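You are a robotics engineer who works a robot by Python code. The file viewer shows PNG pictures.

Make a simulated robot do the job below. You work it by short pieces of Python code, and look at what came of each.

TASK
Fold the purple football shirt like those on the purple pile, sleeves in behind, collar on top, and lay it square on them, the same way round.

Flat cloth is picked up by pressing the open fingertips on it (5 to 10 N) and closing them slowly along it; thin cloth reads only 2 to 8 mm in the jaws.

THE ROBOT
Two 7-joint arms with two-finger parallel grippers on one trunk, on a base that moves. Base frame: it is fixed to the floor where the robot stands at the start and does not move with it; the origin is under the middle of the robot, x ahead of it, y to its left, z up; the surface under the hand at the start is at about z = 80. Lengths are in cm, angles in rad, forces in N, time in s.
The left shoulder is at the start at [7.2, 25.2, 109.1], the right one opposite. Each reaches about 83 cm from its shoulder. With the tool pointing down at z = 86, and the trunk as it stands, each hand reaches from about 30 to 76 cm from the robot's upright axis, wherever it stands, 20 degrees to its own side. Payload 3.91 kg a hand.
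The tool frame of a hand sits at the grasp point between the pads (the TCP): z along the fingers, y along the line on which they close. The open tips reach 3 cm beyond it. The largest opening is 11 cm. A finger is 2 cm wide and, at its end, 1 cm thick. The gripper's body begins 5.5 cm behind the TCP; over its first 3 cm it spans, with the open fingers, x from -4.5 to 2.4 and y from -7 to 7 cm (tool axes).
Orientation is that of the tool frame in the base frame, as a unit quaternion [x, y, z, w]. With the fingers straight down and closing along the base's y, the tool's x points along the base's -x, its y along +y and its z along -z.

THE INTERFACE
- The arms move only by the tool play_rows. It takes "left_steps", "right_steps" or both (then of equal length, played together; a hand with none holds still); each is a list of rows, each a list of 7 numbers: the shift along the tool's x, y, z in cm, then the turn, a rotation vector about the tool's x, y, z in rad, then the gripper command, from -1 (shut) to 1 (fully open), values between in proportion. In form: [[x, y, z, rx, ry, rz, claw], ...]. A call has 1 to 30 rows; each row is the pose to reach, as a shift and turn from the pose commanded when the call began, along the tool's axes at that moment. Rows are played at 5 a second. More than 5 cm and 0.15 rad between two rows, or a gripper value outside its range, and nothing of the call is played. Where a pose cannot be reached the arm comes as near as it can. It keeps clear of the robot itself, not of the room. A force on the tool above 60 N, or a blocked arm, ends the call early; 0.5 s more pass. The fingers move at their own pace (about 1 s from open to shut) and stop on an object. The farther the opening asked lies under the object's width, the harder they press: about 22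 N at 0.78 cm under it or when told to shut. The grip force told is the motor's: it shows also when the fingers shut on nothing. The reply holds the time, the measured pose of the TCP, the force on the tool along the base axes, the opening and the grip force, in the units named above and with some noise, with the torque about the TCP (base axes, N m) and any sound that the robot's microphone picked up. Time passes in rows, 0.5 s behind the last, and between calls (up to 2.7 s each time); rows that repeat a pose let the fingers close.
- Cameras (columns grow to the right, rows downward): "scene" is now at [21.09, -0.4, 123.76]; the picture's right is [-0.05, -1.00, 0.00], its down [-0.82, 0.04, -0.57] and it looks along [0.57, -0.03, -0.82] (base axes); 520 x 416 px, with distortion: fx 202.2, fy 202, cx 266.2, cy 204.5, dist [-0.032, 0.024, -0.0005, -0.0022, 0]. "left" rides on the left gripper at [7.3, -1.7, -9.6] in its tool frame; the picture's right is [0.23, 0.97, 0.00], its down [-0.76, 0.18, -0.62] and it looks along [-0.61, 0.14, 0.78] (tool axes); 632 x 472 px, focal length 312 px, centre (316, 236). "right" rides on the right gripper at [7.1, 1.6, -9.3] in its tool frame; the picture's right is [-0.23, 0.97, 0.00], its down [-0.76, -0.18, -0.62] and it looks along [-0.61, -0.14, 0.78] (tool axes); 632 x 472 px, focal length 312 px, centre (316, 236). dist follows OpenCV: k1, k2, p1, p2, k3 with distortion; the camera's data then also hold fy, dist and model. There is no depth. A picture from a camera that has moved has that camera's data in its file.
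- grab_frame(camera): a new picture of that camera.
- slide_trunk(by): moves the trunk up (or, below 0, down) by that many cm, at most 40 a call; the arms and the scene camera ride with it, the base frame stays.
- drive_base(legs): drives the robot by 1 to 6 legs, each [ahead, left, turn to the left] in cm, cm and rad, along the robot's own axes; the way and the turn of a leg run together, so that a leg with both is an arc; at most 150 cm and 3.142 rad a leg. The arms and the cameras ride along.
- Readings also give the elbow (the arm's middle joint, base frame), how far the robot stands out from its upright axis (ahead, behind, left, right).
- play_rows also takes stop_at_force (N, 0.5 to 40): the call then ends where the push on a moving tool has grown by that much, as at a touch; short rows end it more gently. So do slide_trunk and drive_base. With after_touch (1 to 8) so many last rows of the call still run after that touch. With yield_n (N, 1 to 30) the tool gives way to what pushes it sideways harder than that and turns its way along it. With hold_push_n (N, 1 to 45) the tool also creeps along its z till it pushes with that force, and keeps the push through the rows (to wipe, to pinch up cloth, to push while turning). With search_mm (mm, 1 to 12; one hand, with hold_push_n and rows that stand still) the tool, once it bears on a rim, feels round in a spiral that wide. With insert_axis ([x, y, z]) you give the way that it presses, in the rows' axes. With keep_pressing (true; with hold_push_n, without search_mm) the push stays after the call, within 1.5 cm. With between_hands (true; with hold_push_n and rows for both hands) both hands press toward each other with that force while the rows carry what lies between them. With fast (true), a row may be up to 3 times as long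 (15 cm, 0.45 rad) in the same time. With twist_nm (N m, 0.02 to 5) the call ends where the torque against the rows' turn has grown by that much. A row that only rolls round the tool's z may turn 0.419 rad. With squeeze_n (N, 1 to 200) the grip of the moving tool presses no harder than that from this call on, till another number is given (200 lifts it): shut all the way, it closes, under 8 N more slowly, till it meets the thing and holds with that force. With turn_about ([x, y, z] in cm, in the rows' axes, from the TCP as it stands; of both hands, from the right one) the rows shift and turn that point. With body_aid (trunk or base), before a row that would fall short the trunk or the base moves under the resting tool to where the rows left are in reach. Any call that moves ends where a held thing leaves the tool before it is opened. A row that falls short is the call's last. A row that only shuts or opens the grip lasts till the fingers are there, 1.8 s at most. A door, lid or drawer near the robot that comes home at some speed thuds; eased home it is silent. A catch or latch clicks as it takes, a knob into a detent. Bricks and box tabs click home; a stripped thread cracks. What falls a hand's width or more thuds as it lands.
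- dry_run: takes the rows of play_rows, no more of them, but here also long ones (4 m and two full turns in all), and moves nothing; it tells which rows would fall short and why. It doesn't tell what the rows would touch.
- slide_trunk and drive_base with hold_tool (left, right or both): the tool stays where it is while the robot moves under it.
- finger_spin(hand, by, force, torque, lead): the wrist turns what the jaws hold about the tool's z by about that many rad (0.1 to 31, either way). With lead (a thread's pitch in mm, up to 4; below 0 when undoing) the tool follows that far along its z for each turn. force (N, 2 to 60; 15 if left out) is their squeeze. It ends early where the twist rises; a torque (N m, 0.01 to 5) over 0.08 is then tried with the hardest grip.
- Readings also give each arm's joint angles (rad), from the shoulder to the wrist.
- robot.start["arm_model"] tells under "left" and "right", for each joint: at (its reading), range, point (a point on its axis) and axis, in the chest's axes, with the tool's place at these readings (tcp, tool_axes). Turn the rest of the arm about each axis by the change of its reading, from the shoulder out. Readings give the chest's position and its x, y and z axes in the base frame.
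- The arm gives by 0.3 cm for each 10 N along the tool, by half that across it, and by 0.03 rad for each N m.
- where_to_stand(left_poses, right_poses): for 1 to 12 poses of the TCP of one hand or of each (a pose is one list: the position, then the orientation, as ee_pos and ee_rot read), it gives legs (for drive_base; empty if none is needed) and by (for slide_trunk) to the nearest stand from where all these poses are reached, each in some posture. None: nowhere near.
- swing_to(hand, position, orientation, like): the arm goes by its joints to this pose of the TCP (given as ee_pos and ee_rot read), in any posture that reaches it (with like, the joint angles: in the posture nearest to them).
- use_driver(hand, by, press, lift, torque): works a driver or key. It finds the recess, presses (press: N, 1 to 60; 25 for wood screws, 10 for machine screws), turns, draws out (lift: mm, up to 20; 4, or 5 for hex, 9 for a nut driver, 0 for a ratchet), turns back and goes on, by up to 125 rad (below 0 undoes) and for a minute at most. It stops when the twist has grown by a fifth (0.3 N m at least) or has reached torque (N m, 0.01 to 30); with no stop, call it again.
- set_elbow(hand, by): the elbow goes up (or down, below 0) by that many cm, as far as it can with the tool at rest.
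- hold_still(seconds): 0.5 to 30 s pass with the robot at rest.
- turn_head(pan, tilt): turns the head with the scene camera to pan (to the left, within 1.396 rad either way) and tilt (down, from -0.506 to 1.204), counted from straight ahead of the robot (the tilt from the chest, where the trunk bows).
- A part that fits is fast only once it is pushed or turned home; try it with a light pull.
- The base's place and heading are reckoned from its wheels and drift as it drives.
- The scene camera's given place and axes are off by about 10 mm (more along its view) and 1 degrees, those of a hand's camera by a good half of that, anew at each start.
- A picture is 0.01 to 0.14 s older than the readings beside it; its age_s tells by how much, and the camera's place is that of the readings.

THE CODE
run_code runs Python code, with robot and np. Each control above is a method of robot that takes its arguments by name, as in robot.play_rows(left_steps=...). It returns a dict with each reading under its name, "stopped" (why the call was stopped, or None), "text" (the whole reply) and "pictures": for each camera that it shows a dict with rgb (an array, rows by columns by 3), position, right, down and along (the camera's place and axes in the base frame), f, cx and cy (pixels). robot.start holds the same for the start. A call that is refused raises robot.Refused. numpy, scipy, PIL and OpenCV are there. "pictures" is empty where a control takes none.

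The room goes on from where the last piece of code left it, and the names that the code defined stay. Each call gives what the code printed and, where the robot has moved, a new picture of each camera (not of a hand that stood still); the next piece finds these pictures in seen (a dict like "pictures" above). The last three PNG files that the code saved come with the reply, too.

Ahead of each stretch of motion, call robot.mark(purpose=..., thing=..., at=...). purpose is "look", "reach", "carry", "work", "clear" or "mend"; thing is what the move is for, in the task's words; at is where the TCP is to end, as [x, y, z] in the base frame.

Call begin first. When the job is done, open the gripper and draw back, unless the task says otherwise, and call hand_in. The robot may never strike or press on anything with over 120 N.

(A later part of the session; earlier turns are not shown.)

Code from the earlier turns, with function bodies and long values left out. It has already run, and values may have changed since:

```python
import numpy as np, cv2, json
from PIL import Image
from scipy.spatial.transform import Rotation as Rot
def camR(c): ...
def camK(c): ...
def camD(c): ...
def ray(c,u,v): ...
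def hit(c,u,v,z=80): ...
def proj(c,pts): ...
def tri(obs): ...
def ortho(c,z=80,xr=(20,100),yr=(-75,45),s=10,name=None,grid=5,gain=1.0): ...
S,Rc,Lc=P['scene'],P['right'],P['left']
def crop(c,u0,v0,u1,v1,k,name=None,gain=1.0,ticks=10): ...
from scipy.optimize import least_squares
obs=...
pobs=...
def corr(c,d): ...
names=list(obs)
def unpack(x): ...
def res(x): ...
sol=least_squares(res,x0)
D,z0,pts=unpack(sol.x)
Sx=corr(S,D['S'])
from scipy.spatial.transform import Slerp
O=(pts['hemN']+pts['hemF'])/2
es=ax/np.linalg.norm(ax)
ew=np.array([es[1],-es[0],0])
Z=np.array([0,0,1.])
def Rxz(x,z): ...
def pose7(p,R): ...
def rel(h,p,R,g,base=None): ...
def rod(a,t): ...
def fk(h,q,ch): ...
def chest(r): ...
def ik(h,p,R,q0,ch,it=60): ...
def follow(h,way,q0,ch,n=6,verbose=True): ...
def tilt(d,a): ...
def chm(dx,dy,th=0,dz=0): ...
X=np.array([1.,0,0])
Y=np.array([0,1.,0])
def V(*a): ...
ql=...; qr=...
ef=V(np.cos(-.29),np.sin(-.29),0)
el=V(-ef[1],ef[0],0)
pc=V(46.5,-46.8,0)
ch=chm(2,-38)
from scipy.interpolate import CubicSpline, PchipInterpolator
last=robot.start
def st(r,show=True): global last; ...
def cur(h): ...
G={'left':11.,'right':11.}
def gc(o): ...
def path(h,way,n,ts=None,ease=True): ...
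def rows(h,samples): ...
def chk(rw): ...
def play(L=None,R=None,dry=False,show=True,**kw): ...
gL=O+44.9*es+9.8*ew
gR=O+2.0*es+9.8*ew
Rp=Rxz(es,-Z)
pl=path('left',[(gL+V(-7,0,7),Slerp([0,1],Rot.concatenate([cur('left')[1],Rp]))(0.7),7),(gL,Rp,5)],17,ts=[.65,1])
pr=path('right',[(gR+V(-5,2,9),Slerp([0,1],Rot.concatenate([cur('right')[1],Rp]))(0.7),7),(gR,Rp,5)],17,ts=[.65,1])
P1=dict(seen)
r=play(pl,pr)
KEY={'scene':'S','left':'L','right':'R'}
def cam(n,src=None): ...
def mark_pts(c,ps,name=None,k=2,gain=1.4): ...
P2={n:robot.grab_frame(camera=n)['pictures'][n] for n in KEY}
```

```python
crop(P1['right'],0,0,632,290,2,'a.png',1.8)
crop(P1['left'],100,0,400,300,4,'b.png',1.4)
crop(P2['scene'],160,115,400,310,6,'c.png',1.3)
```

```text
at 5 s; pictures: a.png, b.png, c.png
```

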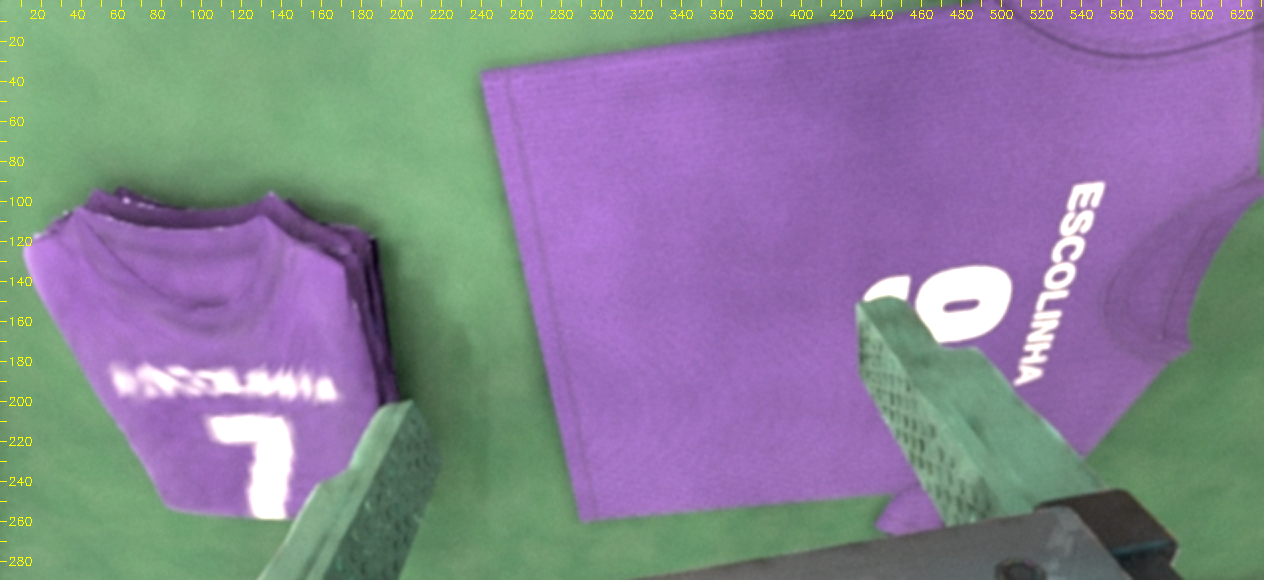

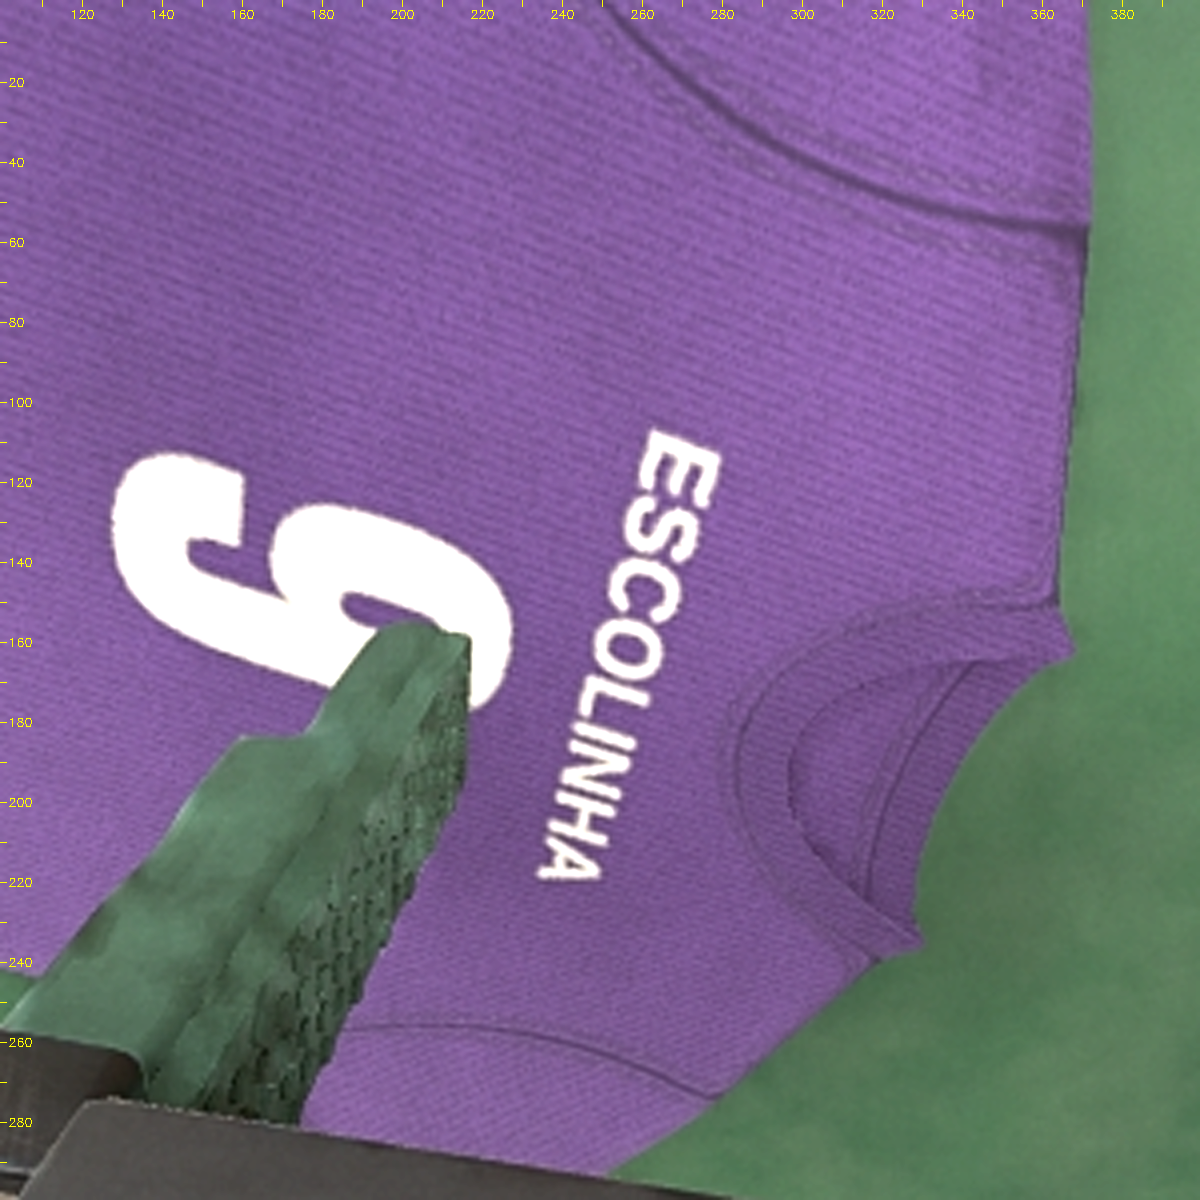

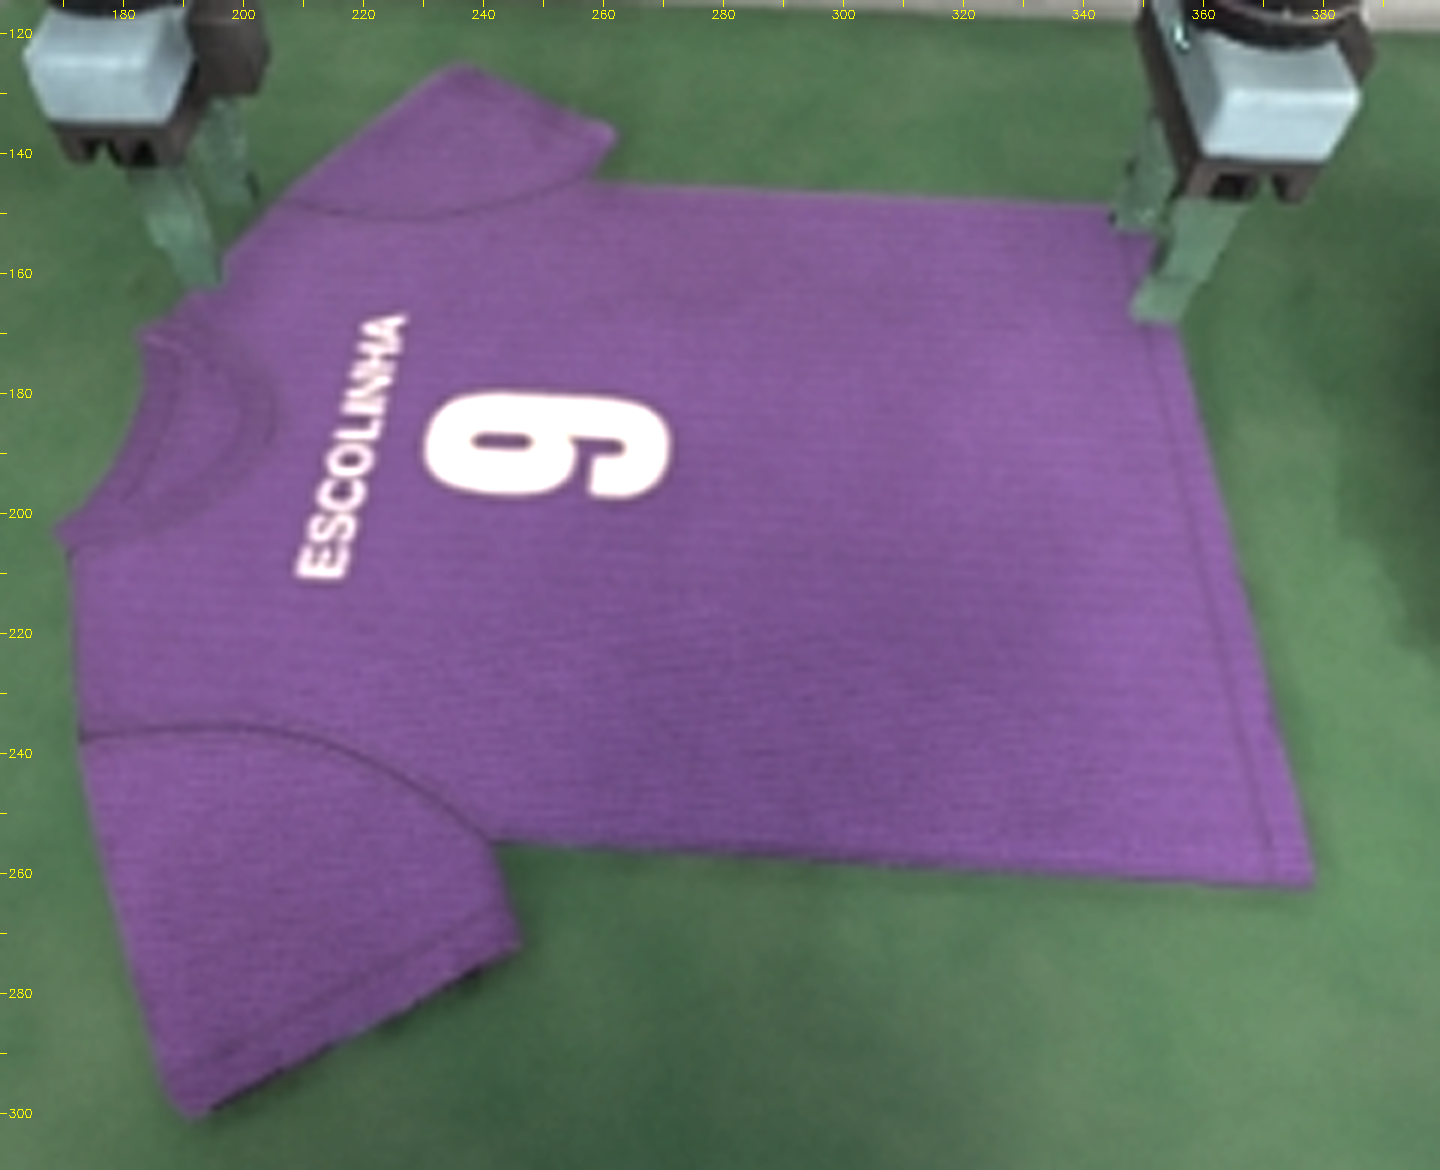

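```python
def c6(x,y,u0=160,v0=115,k=6): return (u0+x/k-.5,v0+y/k-.5)
VIEWS={'S':('S',S,0),'R':('R',Rc,0),'L':('L',Lc,0),'R1':('R',P1['right'],1),'L1':('L',P1['left'],1),'S2':('S',P2['scene'],1),'R2':('R',P2['right'],1),'L2':('L',P2['left'],1)}
add={'S2':{'hemN':c6(1316,888),'pitN':c6(490,840),'shN':c6(78,740),'colN':c6(52,533),'colF':c6(137,332),'E':c6(295,577),'A':c6(408,315),'cuffN':c6(522,948),'n9':c6(626,447),'tipN':c6(190,1120),'tipF':c6(462,63),'cuffF':c6(620,130),'pitF':c6(590,181),'shF':c6(280,199)},
'L1':{k:c6(*v,100,0,4) for k,v in {'shN':(1090,230),'colN':(1077,654),'colF':(927,945),'E':(722,455),'A':(536,879),'n9':(186,550),'shF':(722,1098)}.items()},
'R1':{k:c6(*v,0,0,2) for k,v in {'hemN':(480,72),'hemF':(581,523),'E':(1105,181),'A':(1014,386),'colF':(1192,348),'cuffF':(873,527),'pcolL':(262,216),'pcolR':(79,208),'pshL':(343,263),'p7':(206,416),'pfarR':(166,508)}.items()},
'L2':{'colF':(280.3,75.8),'colN':(8.8,1.3),'shF':(431.8,201.3),'E':(38.8,210.3),'A':(273.8,274.3),'tipF':(528.8,311)},
'R2':{'hemF':(464.3,174.8)}}
for v,o in add.items():
    for n,uv in o.items(): (obs if n in obs else pobs)[n][v]=uv
# fingertip corners (tool frame) seen in hand cameras
def toolpt(r,h,p): return V(*r[h+'_ee_pos'])+Rot.from_quat(r[h+'_ee_rot']).apply(p)
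fing=[('R',toolpt(robot.start,'right',[1,5.5,3]),(427.5,151.5)),('R',toolpt(robot.start,'right',[1,-5.5,3]),(205.3,199.8)),
      ('L',toolpt(robot.start,'left',[1,-5.5,3]),(217.5,158.8)),('L',toolpt(robot.start,'left',[1,5.5,3]),(446,207)),
      ('L2',toolpt(last,'left',[1,-2.5,3]),(283.5,172)),('L2',toolpt(last,'left',[1,2.5,3]),(387.5,196)),
      ('R2',toolpt(last,'right',[1,-2.5,3]),(261.5,188.5)),('R2',toolpt(last,'right',[1,2.5,3]),(364,165.5))]
sfing=[(toolpt(last,'right',[0,-3,3]),c6(1157,322)),(toolpt(last,'left',[0,-3,3]),c6(203,290))]
nb=len(sol.x); arm=['R','L','R2','L2']
def views(x):
    D,z,pts=unpack(x); b=x[nb:nb+3]; C={}
    for v,(k,c,mv) in VIEWS.items():
        c2=corr(c,D[k]); a={'R1':'R','L1':'L'}.get(v,v)
        if a in arm: i=nb+3+3*arm.index(a); c2['position']=c2['position']+x[i:i+3]
        if mv:
            Rz=rod(Z,b[2]); c2['position']=Rz@c2['position']+[b[0],b[1],0]
            for q in('right','down','along'): c2[q]=Rz@c2[q]
        C[v]=c2
    return D,z,pts,C
def res2(x):
    D,z,pts,C=views(x); r=[]
    for n,o in {**obs,**pobs}.items():
        for k,uv in o.items(): r+=list((proj(C[k],pts[n])[0]-uv)/((0.7 if n in obs else 1.3)*(3 if k in('L2','R2') else 1)))
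    for v,p,uv in fing: r+=list((proj(corr(VIEWS[v][1],D[VIEWS[v][0]]),p)[0]-uv)/4)
    for p,uv in sfing: r+=list((proj(corr(P2['scene'],D['S']),p)[0]-uv)/2)
    r+=list(D['S']/[.7,.7,1.2,.012,.012,.012])+list(D['R']/[.5,.5,.7,.008,.008,.008])+list(D['L']/[.5,.5,.7,.008,.008,.008])+[(z-80.3)/0.6]
    r+=list(x[nb:nb+3]/[.4,.4,.004])+list(x[nb+3:]/.25)
    return np.array(r)
sol2=least_squares(res2,np.r_[sol.x,np.zeros(15)],loss='soft_l1',f_scale=2); D,z0,pts,C=views(sol2.x)
print(sol2.cost,z0,sol2.x[nb:]); [print(k,D[k][:3],np.degrees(D[k][3:])) for k in D]
O=(pts['hemN']+pts['hemF'])/2; ax=(pts['colN']+pts['colF'])/2-O; es=ax/np.linalg.norm(ax); ew=np.array([es[1],-es[0],0]); print(O,es)
for n in pts: print(n,pts[n],round((pts[n]-O)@es,1),round((pts[n]-O)@ew,1))
print(res2(sol2.x).round(1))
for h,v in(('left','L2'),('right','R2')):
    off=C[v]['position']-corr(VIEWS[v][1],D[v[0]])['position']; p=cur(h)[0]+off; print(h,off,'s,w',(p-O)@es,(p-O)@ew)
```

```text
25.408787213574673 80.04819443577779 [-0.14  0.01  0.   -0.   -0.11  0.07  0.24 -0.05 -0.03  0.06 -0.04  0.04 -0.22  0.12  0.1 ]
S [-0.5   0.17  2.01] [-0.43 -0.17  0.56]
R [-0.1   0.05 -1.48] [-0.22  0.11  0.49]
L [-0.72 -0.38 -0.6 ] [-0.09 -0.17 -0.31]
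[ 60.17 -29.45  80.05] [0.13 0.99 0.  ]
hemN [ 42.23 -27.16  80.05] 0.0 -18.1
hemF [ 78.11 -31.75  80.05] -0.0 18.1
pitN [45.76  1.81 80.05] 29.2 -18.2
shN [50.68 17.41 80.05] 45.3 -15.3
colN [60.75 20.59 80.05] 49.7 -5.7
colF [72.02 19.13 80.05] 49.7 5.7
E [57.52  9.88 80.05] 38.7 -7.5
A [72.29  6.1  80.05] 36.8 7.6
cuffN [42.01  0.71 80.05] 27.7 -21.8
n9 [63.48 -3.91 80.05] 25.8 0.1
tipN [37.09 11.28 80.05] 37.5 -28.0
tipF [92.64  4.07 80.05] 37.3 28.0
cuffF [85.53 -4.84 80.05] 27.6 22.1
pitF [81.61 -2.82 80.05] 29.1 17.9
shF [81.14 13.45 80.05] 45.2 15.4
pcolL [ 45.75 -41.74  84.4 ] -14.0 -12.8
pcolR [ 42.77 -51.99  84.19] -24.5 -14.4
pshL [ 49.18 -37.71  85.8 ] -9.6 -9.9
p7 [ 56.91 -53.23  85.33] -24.0 -0.3
pfarR [ 64.2  -62.74  84.77] -32.5 8.2
[ 0.3  0.1 -0.1  0.2 -0.3 -0.1  0.  -0.1 -0.3 -0.5  0.  -0.  -0.1 -0.4  0.1  0.1 -0.5  0.2  1.  -0.2 -1.   0.4  0.2  0.4  0.1 -0.2  0.2 -0.7  0.  -0.5  0.5
 -0.  -0.1  0.7 -0.3 -0.6  0.2  0.3 -0.2  0.3  0.2 -1.4  0.  -0.5 -0.7  0.1 -0.1  0.  -0.3  0.4  0.  -0.1 -0.5  0.3 -0.3 -0.2  0.5 -0.3  0.3  0.1  0.6 -0.2
 -0.1  0.1  1.1  1.   0.6  0.2  0.5 -1.6 -0.7  0.6  0.1 -0.2  0.2  0.7  0.2 -0.2  0.   0.2  0.3 -0.4 -0.7  0.1  1.4 -0.4 -0.2 -0.  -0.2 -0.4 -0.1 -0.7  0.4
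  0.1 -0.7  0.1  0.3 -0.1 -0.2  0.3  0.3  0.1  0.3 -0.  -0.2 -0.  -1.  -0.  -0.1 -0.2 -0.2  0.9  0.3  0.1  0.4  0.7  0.5  0.4  0.7 -0.1 -0.7  0.1 -0.5  0.2
 -1.   0.5 -1.3  1.3 -0.8 -0.6 -0.2 -0.1  0.2 -0.  -0.3 -0.   0.   0.1 -0.7  0.4  0.7 -0.3  0.2 -0.2 -0.  -0.4  0.1  0.3  0.3  0.4  0.1  0.4  0.1 -0.1  0.5
  0.4  0.2  0.2  0.2  0.   0.6 -0.2  0.1 -0.1 -0.  -0.1  0.   0.2  0.2 -0.1  0.3 -0.5 -0.2 -0.1 -0.5  0.2 -0.2 -0.3  0.3 -0.8 -0.7  0.2  1.7 -0.6 -0.2  0.8
 -0.2  0.1 -2.1 -0.5  0.2  1.1 -1.4 -0.8 -0.9 -0.2 -0.4 -0.7 -0.4 -0.3  0.   0.1 -0.  -0.4  0.3  0.9 -0.2 -0.1  0.3 -0.1  0.2 -0.9  0.5  0.4]
left [-0.37  0.15  0.1 ] s,w 45.57172723004994 9.178276047027161
right [-0.07 -0.01  0.04] s,w 2.4809051512178693 9.629136361809243
at 5 s; pictures: none, as the robot has not moved
```

```python
gL=cur('left')[0]-0.6*es+0.5*ew; gR=cur('right')[0]-0.4*es+0.1*ew; gL[2]=gR[2]=83.4
robot.mark(purpose='reach',thing='purple football shirt',at=list(map(float,gL)))
r=play(path('left',[(gL,Rp,5)],4),path('right',[(gR,Rp,5)],4),stop_at_force=6)
def pinch_rows(o0,nstill=6,step=0.5):
    ops=[o0]*nstill+list(np.arange(o0-step,0.01,-step))+[0,0,0]
    return [[0,0,0,0,0,0,gc(o)] for o in ops]
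rw=pinch_rows(5)
r=st(robot.play_rows(left_steps=rw,right_steps=rw,hold_push_n=7)); G['left']=G['right']=0
print(r['text'])
```

```text
t 6.7 stopped None base [7.68, -3.3, -0.001] chest [13.38, -3.03, 110.11]
  left [75.79 13.74 83.36] F [0.0, 0.1, 0.2] gap 5.0 gf 0.1 q [ 2.02  0.23 -1.64  0.77  1.58 -1.45 -1.16]
  right [ 70.27 -28.63  83.43] F [0.0, -0.1, 0.4] gap 5.0 gf 0.0 q [ 2.2   0.56 -1.97  1.24 -1.38  1.28 -0.82]
t 16.9 stopped None base [7.68, -3.3, -0.001] chest [13.26, -3.01, 110.14]
  left [75.79 13.73 83.17] F [-1.1, -0.9, 6.9] gap 0.42 gf 22.1 q [ 2.01  0.23 -1.64  0.76  1.57 -1.44 -1.16]
  right [ 70.22 -28.54  82.74] F [0.2, 0.9, 7.0] gap 0.55 gf 4.3 q [ 2.18  0.56 -1.96  1.23 -1.39  1.26 -0.81]
t: 16.9
left_ee_pos: [75.79, 13.73, 83.17]
left_ee_rot: [0.752, 0.659, 0.002, 0.001]
left_contact_force: [-1.1, -0.9, 6.9]
left_mean force: [-0.85, -0.47, 6.68]
left_moment: [-0.01, 0.08, -0.01]
left_finger_gap: 0.42
left_gripper_force: 22.1
left_joint angles: [2.011, 0.229, -1.639, 0.761, 1.573, -1.443, -1.164]
left_elbow: [48.09, 26.71, 105.89]
right_ee_pos: [70.22, -28.54, 82.74]
right_ee_rot: [0.751, 0.661, 0.0, 0.002]
right_contact_force: [0.2, 0.9, 7.0]
right_mean force: [0.25, 0.39, 6.55]
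right_moment: [0.02, 0.01, -0.01]
right_finger_gap: 0.55
right_gripper_force: 4.3
right_joint angles: [2.182, 0.557, -1.963, 1.234, -1.386, 1.265, -0.81]
right_elbow: [44.7, -43.49, 110.4]
left joints allow a turn about the tool's z of: [1.745, -4.189]
right joints allow a turn about the tool's z of: [3.84, -2.094]
trunk travel left (down, up): [-35.5, 15.9]
robot x, y, heading: [7.68, -3.3, -0.001]
stands out: [74.0, 31.0, 37.0, 48.0]
chest position: [13.26, -3.01, 110.14]
chest axes: [[0.8631, -0.0014, -0.505], [0.0015, 1.0, -0.0001], [0.505, -0.0007, 0.8631]]
head pan, tilt: [-0.049, 0.962]
at 17 s; pictures: scene, right, left
```

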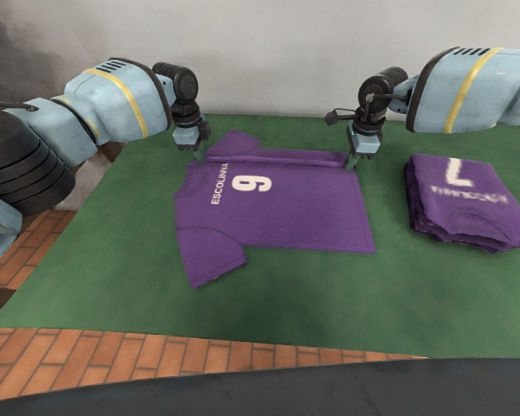

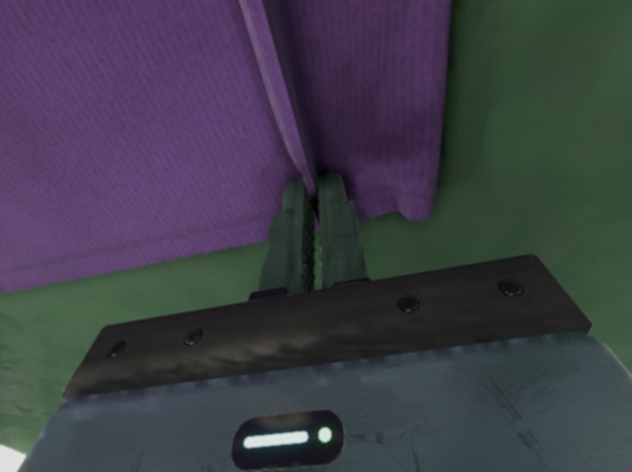

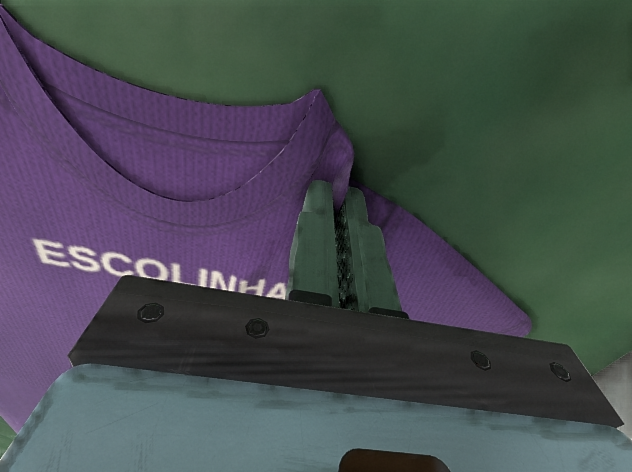

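```python
r=robot.grab_frame(camera='right'); print(r['text'])
crop(r['pictures']['right'],220,100,480,280,5,'a.png',2.0)
crop(seen['left'],260,70,440,250,6,'b.png',1.6)
crop(seen['scene'],160,115,400,310,6,'c.png',1.3)
```

```text
taken
at 20 s; pictures: a.png, b.png, c.png
```

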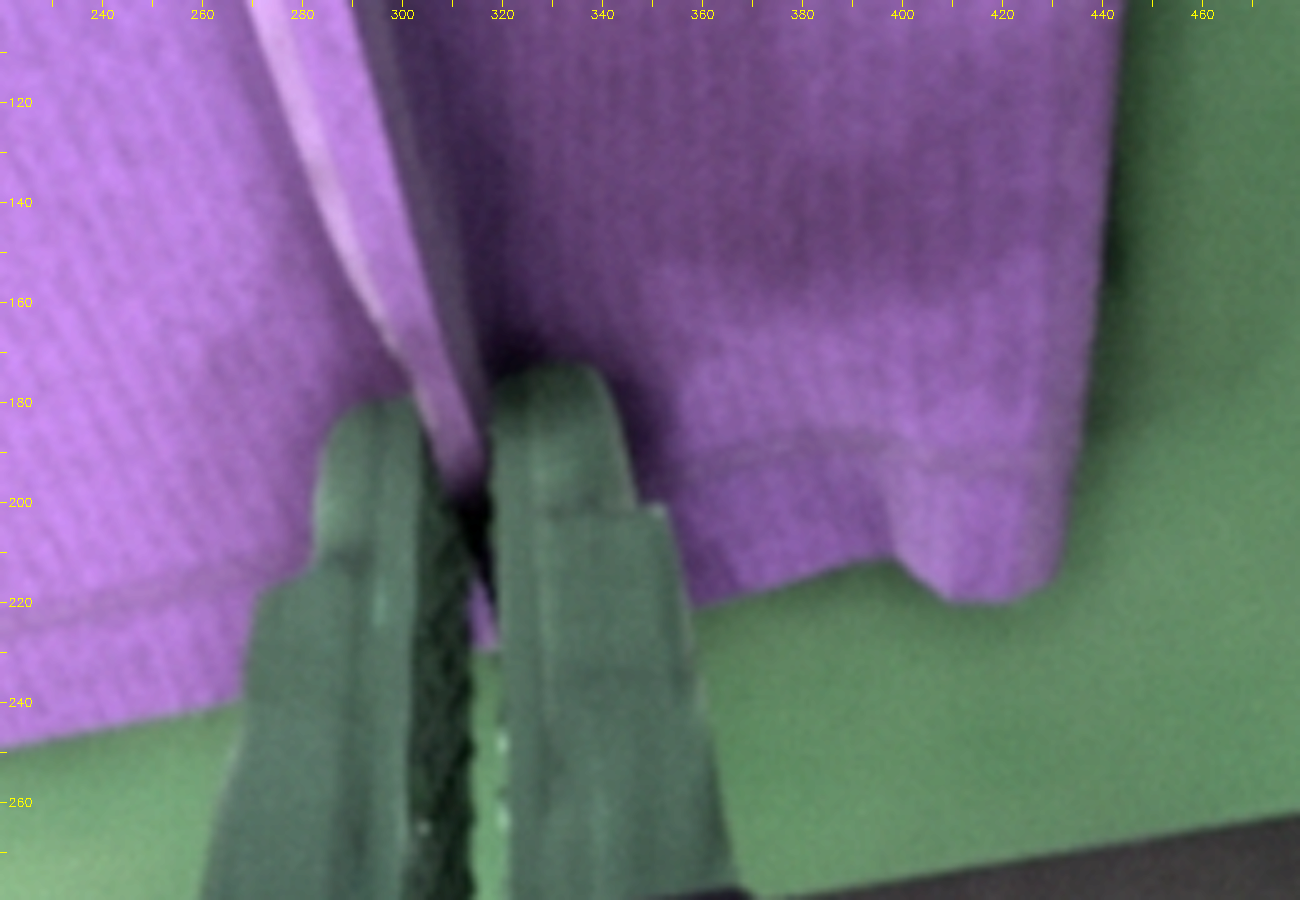

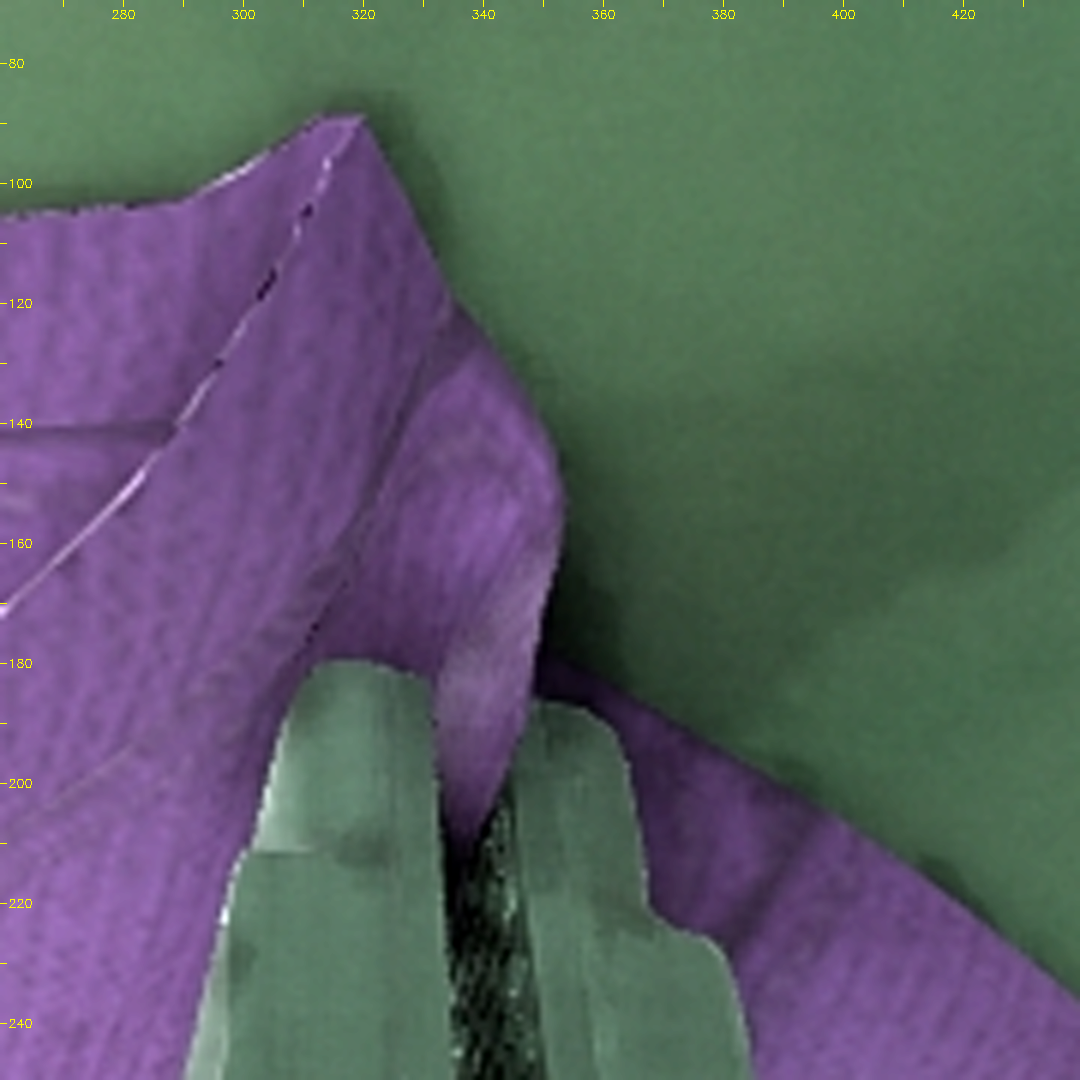

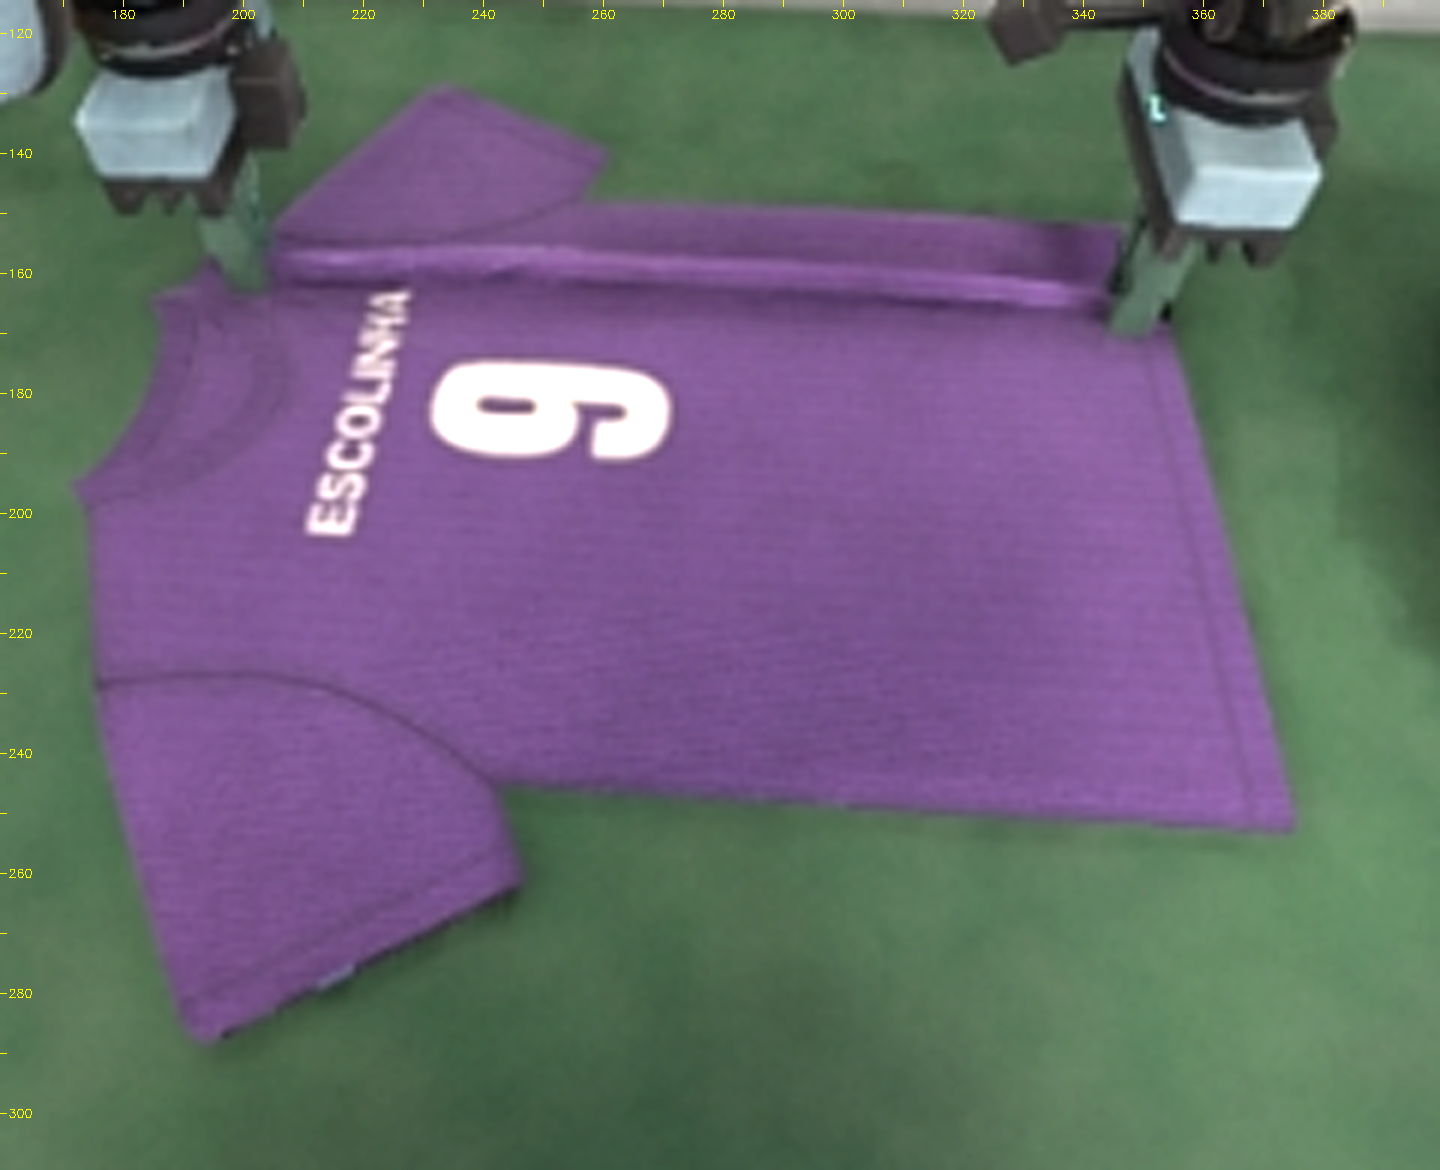

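```python
pL0=cur('left')[0].copy(); pR0=cur('right')[0].copy(); print('span',np.linalg.norm(pL0-pR0))
robot.mark(purpose='work',thing='purple football shirt',at=[float(pL0[0]),float(pL0[1]),91.0])
a=pL0.copy();b=pR0.copy();a[2]=91.2;b[2]=90.8
r=play(path('left',[(a,Rp,0)],7),path('right',[(b,Rp,0)],7))
c=robot.grab_frame(camera='right')['pictures']['right']; crop(c,120,20,520,320,3,'a.png',2.0)
c=robot.grab_frame(camera='scene')['pictures']['scene']; crop(c,160,95,400,290,6,'c.png',1.3)
```

```text
span 42.6375738052718
t 22.3 stopped None base [7.67, -3.3, -0.001] chest [13.38, -3.0, 110.13]
  left [75.84 13.74 90.78] F [-0.1, -0.3, -0.3] gap 0.42 gf 22.4 q [ 2.12  0.24 -1.58  0.79  1.58 -1.58 -1.14]
  right [ 70.18 -28.6   90.37] F [0.0, 0.3, 0.0] gap 0.46 gf 3.0 q [ 2.3   0.58 -1.91  1.27 -1.34  1.4  -0.81]
at 23 s; pictures: scene, right, left, a.png, c.png
```

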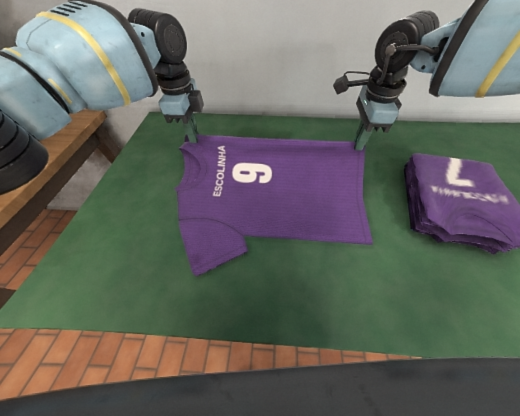

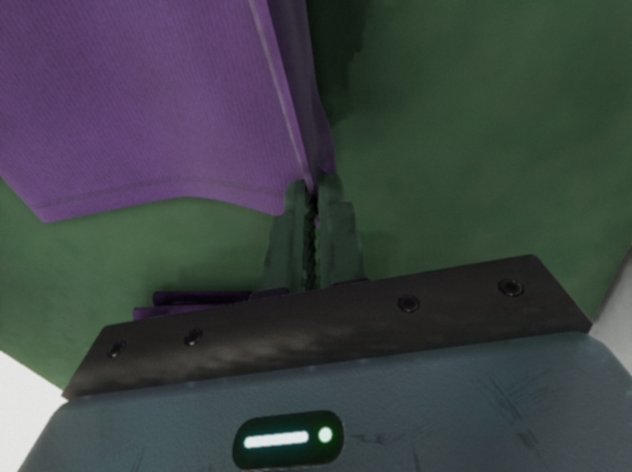

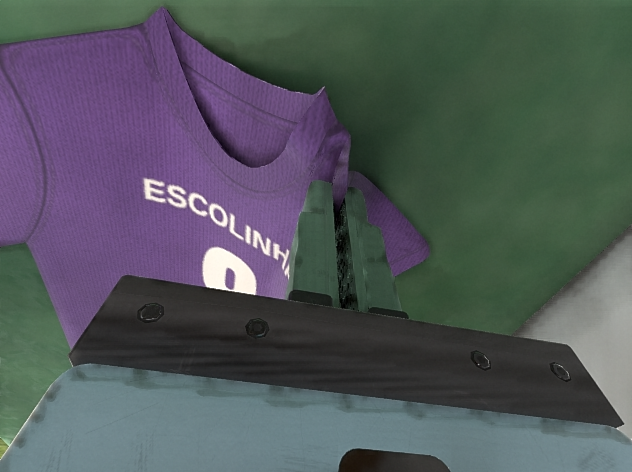

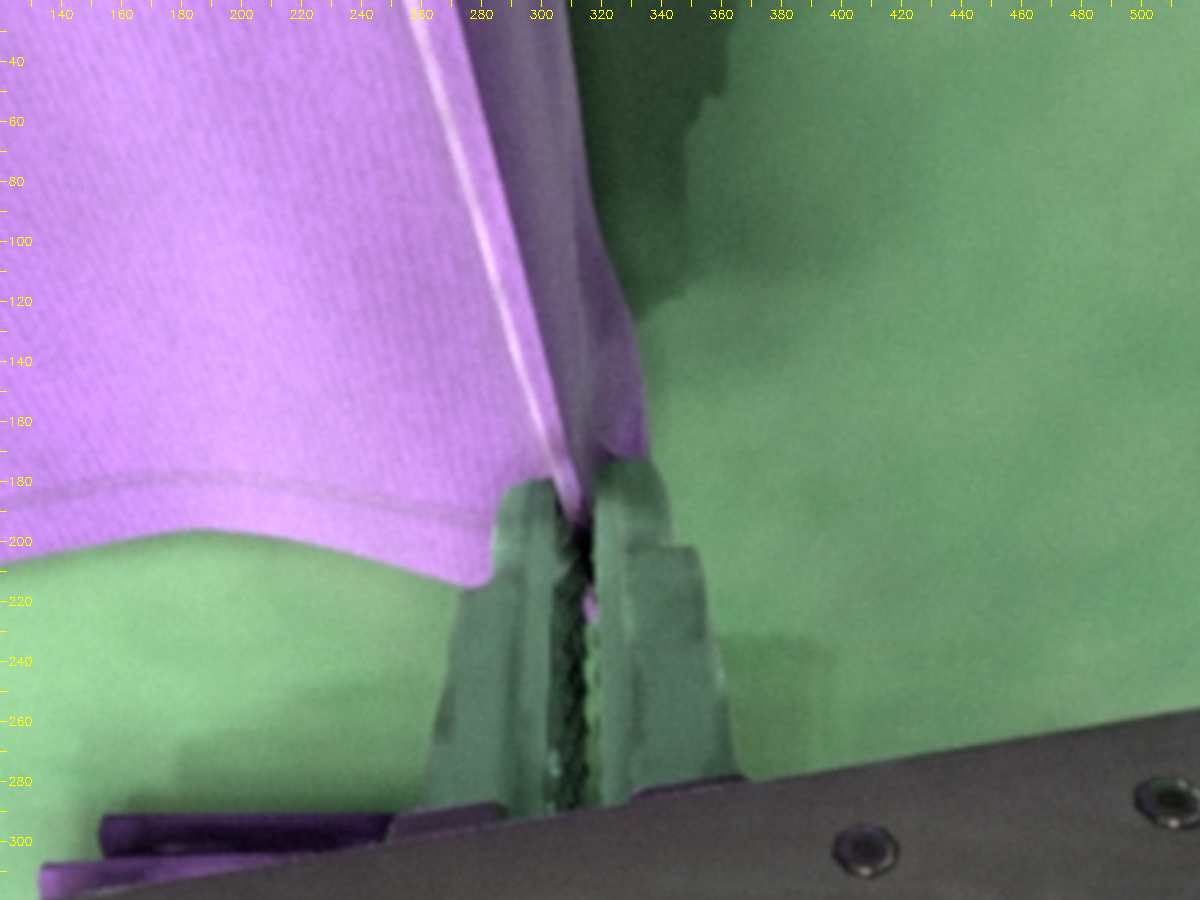

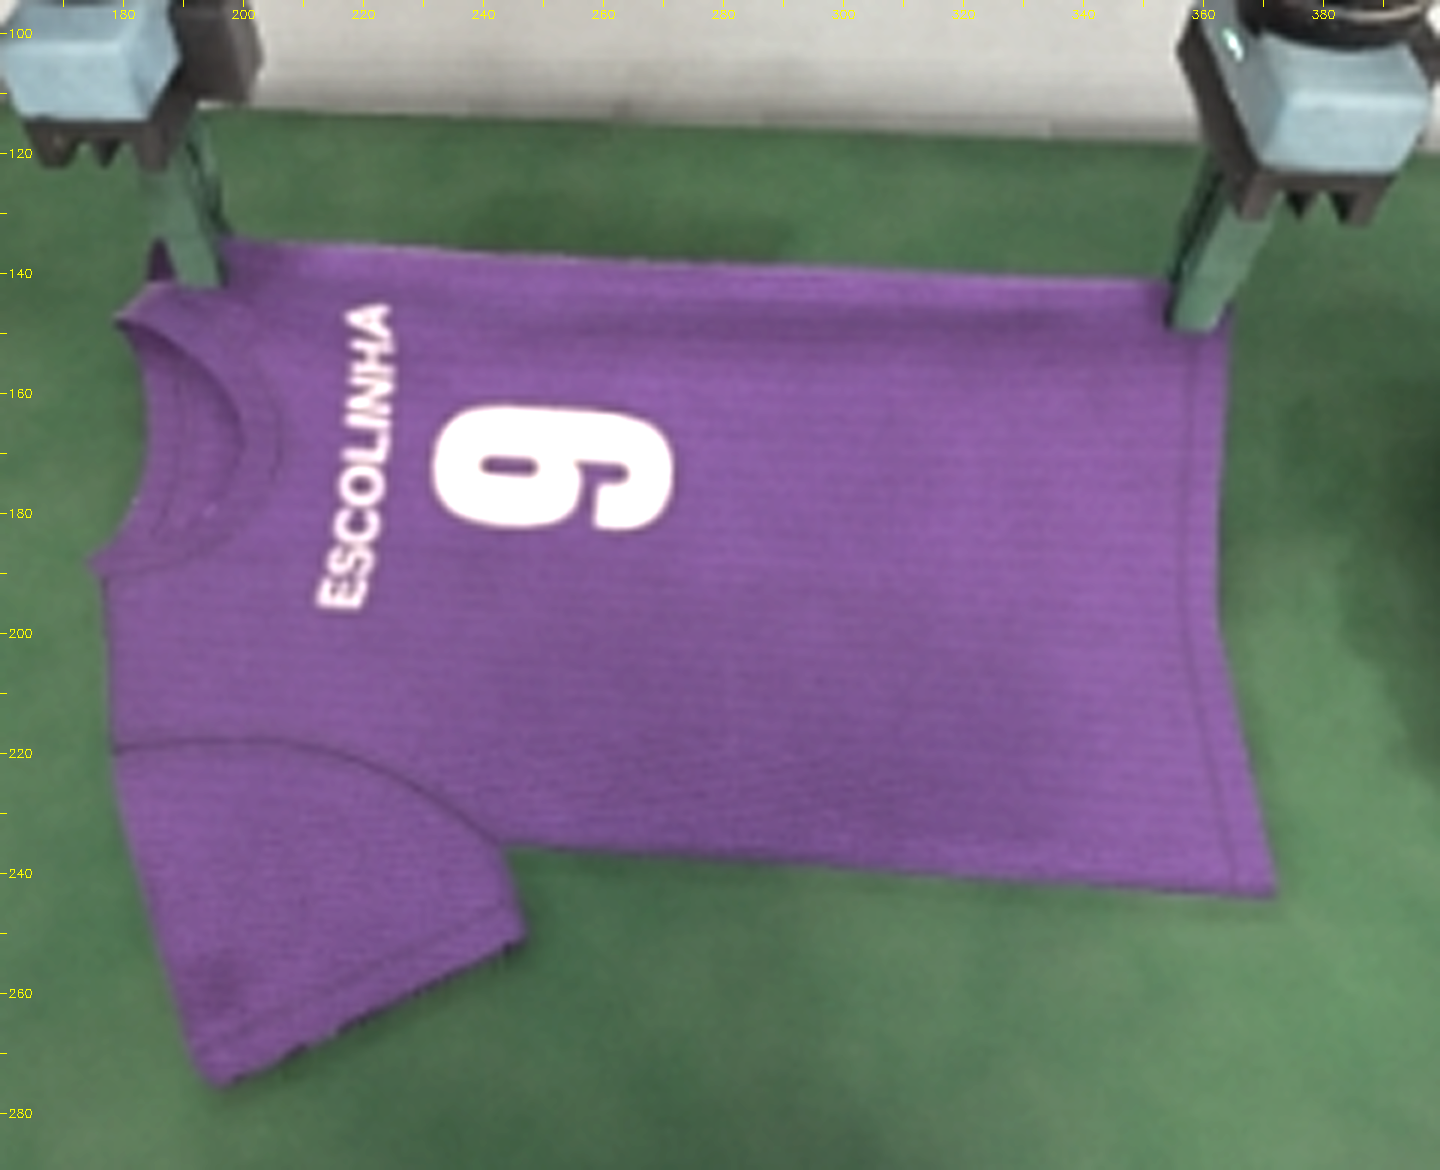

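```python
r=st(robot.play_rows(right_steps=[[0,0,0,0,0,0,-1]]*3,squeeze_n=22)); print(r['text'])
```

```text
t 23.4 stopped None base [7.68, -3.3, -0.001] chest [13.38, -3.01, 110.13]
  left [75.84 13.76 90.78] F [-0.2, -0.3, -0.3] gap 0.42 gf 22.0 q [ 2.12  0.24 -1.58  0.79  1.58 -1.58 -1.14]
  right [ 70.16 -28.59  90.39] F [-0.1, 0.3, 0.0] gap 0.46 gf 2.4 q [ 2.3   0.58 -1.91  1.27 -1.34  1.4  -0.81]
t: 23.4
left_ee_pos: [75.84, 13.76, 90.78]
left_ee_rot: [0.748, 0.663, 0.0, -0.002]
left_contact_force: [-0.2, -0.3, -0.3]
left_mean force: [-0.07, -0.35, -0.34]
left_moment: [-0.02, 0.02, -0.01]
left_finger_gap: 0.42
left_gripper_force: 22.0
left_joint angles: [2.115, 0.244, -1.58, 0.794, 1.585, -1.581, -1.14]
left_elbow: [48.2, 27.2, 109.62]
right_ee_pos: [70.16, -28.59, 90.39]
right_ee_rot: [0.748, 0.664, 0.0, 0.001]
right_contact_force: [-0.1, 0.3, 0.0]
right_mean force: [-0.06, 0.34, 0.02]
right_moment: [0.01, 0.0, -0.01]
right_finger_gap: 0.46
right_gripper_force: 2.4
right_joint angles: [2.299, 0.583, -1.913, 1.269, -1.344, 1.403, -0.815]
right_elbow: [44.0, -44.2, 113.93]
right joints allow a turn about the tool's z of: [4.014, -2.094]
trunk travel left (down, up): [-35.5, 15.9]
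robot x, y, heading: [7.68, -3.3, -0.001]
stands out: [74.0, 30.0, 37.0, 49.0]
chest position: [13.38, -3.01, 110.13]
chest axes: [[0.8626, -0.0013, -0.5059], [0.0015, 1.0, 0.0], [0.5059, -0.0008, 0.8626]]
head pan, tilt: [-0.049, 0.962]
at 23 s; pictures: scene
```

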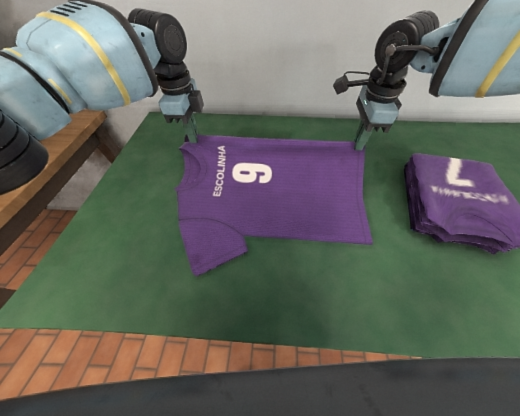

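```python
span=42.6
def pair(mid,ang,tl,o=0,sp=None,dz=0.2):
    sp=sp or span
    s=V(np.cos(ang),np.sin(ang),0); w=V(s[1],-s[0],0); R=Rxz(s,tilt(w,tl))
    return (V(*mid)+s*sp/2+dz*Z,R,o),(V(*mid)-s*sp/2-dz*Z,R,o)
def easeu(n,k=0.55):
    u=np.arange(1,n+1)/n; return (1-k)*u+k*(0.5-0.5*np.cos(np.pi*u))
m0=(cur('left')[0]+cur('right')[0])/2; dv=cur('left')[0]-cur('right')[0]; a0=np.arctan2(dv[1],dv[0]); print(m0,np.degrees(a0),np.linalg.norm(dv[:2]))
mh=V(79.5,-6.8,120.3)
up=[pair(m0+(mh-m0)*u,a0+(np.pi/2-a0)*u,0.7*u) for u in easeu(16)]
me=V(43.0,-6.8,83.9)
def laypath(n):
    out=[]
    for u in easeu(n,0.5):
        b=2.2*np.sin(np.pi*u)
        out.append(pair(mh+(me-mh)*u+V(-b,0,b)*0.7,np.pi/2,np.interp(u,[0,.5,1],[0.7,0.55,0.2])))
    return out
dn=laypath(14)
t=play([a for a,b in up+dn],[b for a,b in up+dn],dry=True)
```

```text
[73.   -7.42 90.59] 82.36105189741639 42.7292042986995
{'left_steps': (np.float64(4.71), np.float64(0.064)), 'right_steps': (np.float64(4.71), np.float64(0.064))}
right hand would fall short: row 30 (row 30: joint 4 at its end (1 is at the shoulder); short by 2.0 cm and 0.017 rad; the last pose is in reach with the trunk moved by 5.0 cm; with body_aid the robot looks for a place from which the rows are in reach)
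at 23 s; pictures: scene
```

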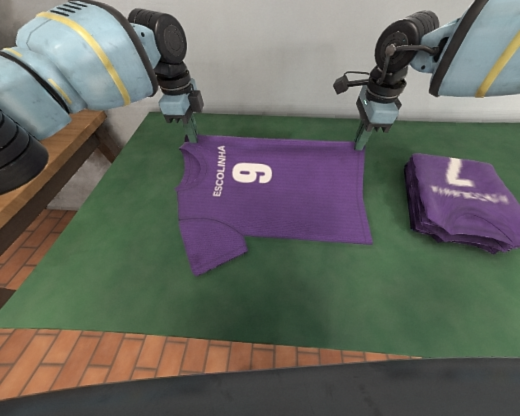

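```python
robot.mark(purpose='work',thing='purple football shirt',at=list(map(float,up[-1][0][0])))
r=play([a for a,b in up],[b for a,b in up])
c=robot.grab_frame(camera='scene')['pictures']['scene']; crop(c,110,0,450,230,4,'c.png',1.3)
c=robot.grab_frame(camera='right')['pictures']['right']; crop(c,120,20,520,320,3,'a.png',2.0)
```

```text
t 27.0 stopped None base [7.67, -3.3, -0.001] chest [13.37, -3.02, 110.05]
  left [ 79.4   14.55 120.49] F [0.0, -0.4, -0.5] gap 0.4 gf 22.1 q [ 2.54  0.36 -1.52  1.03  1.38 -1.41 -0.89]
  right [ 79.6  -28.14 120.05] F [0.0, 0.7, 0.4] gap 0.46 gf 1.9 q [ 2.65  0.5  -1.77  1.06 -1.55  1.28 -1.  ]
at 28 s; pictures: scene, right, left, c.png, a.png
```

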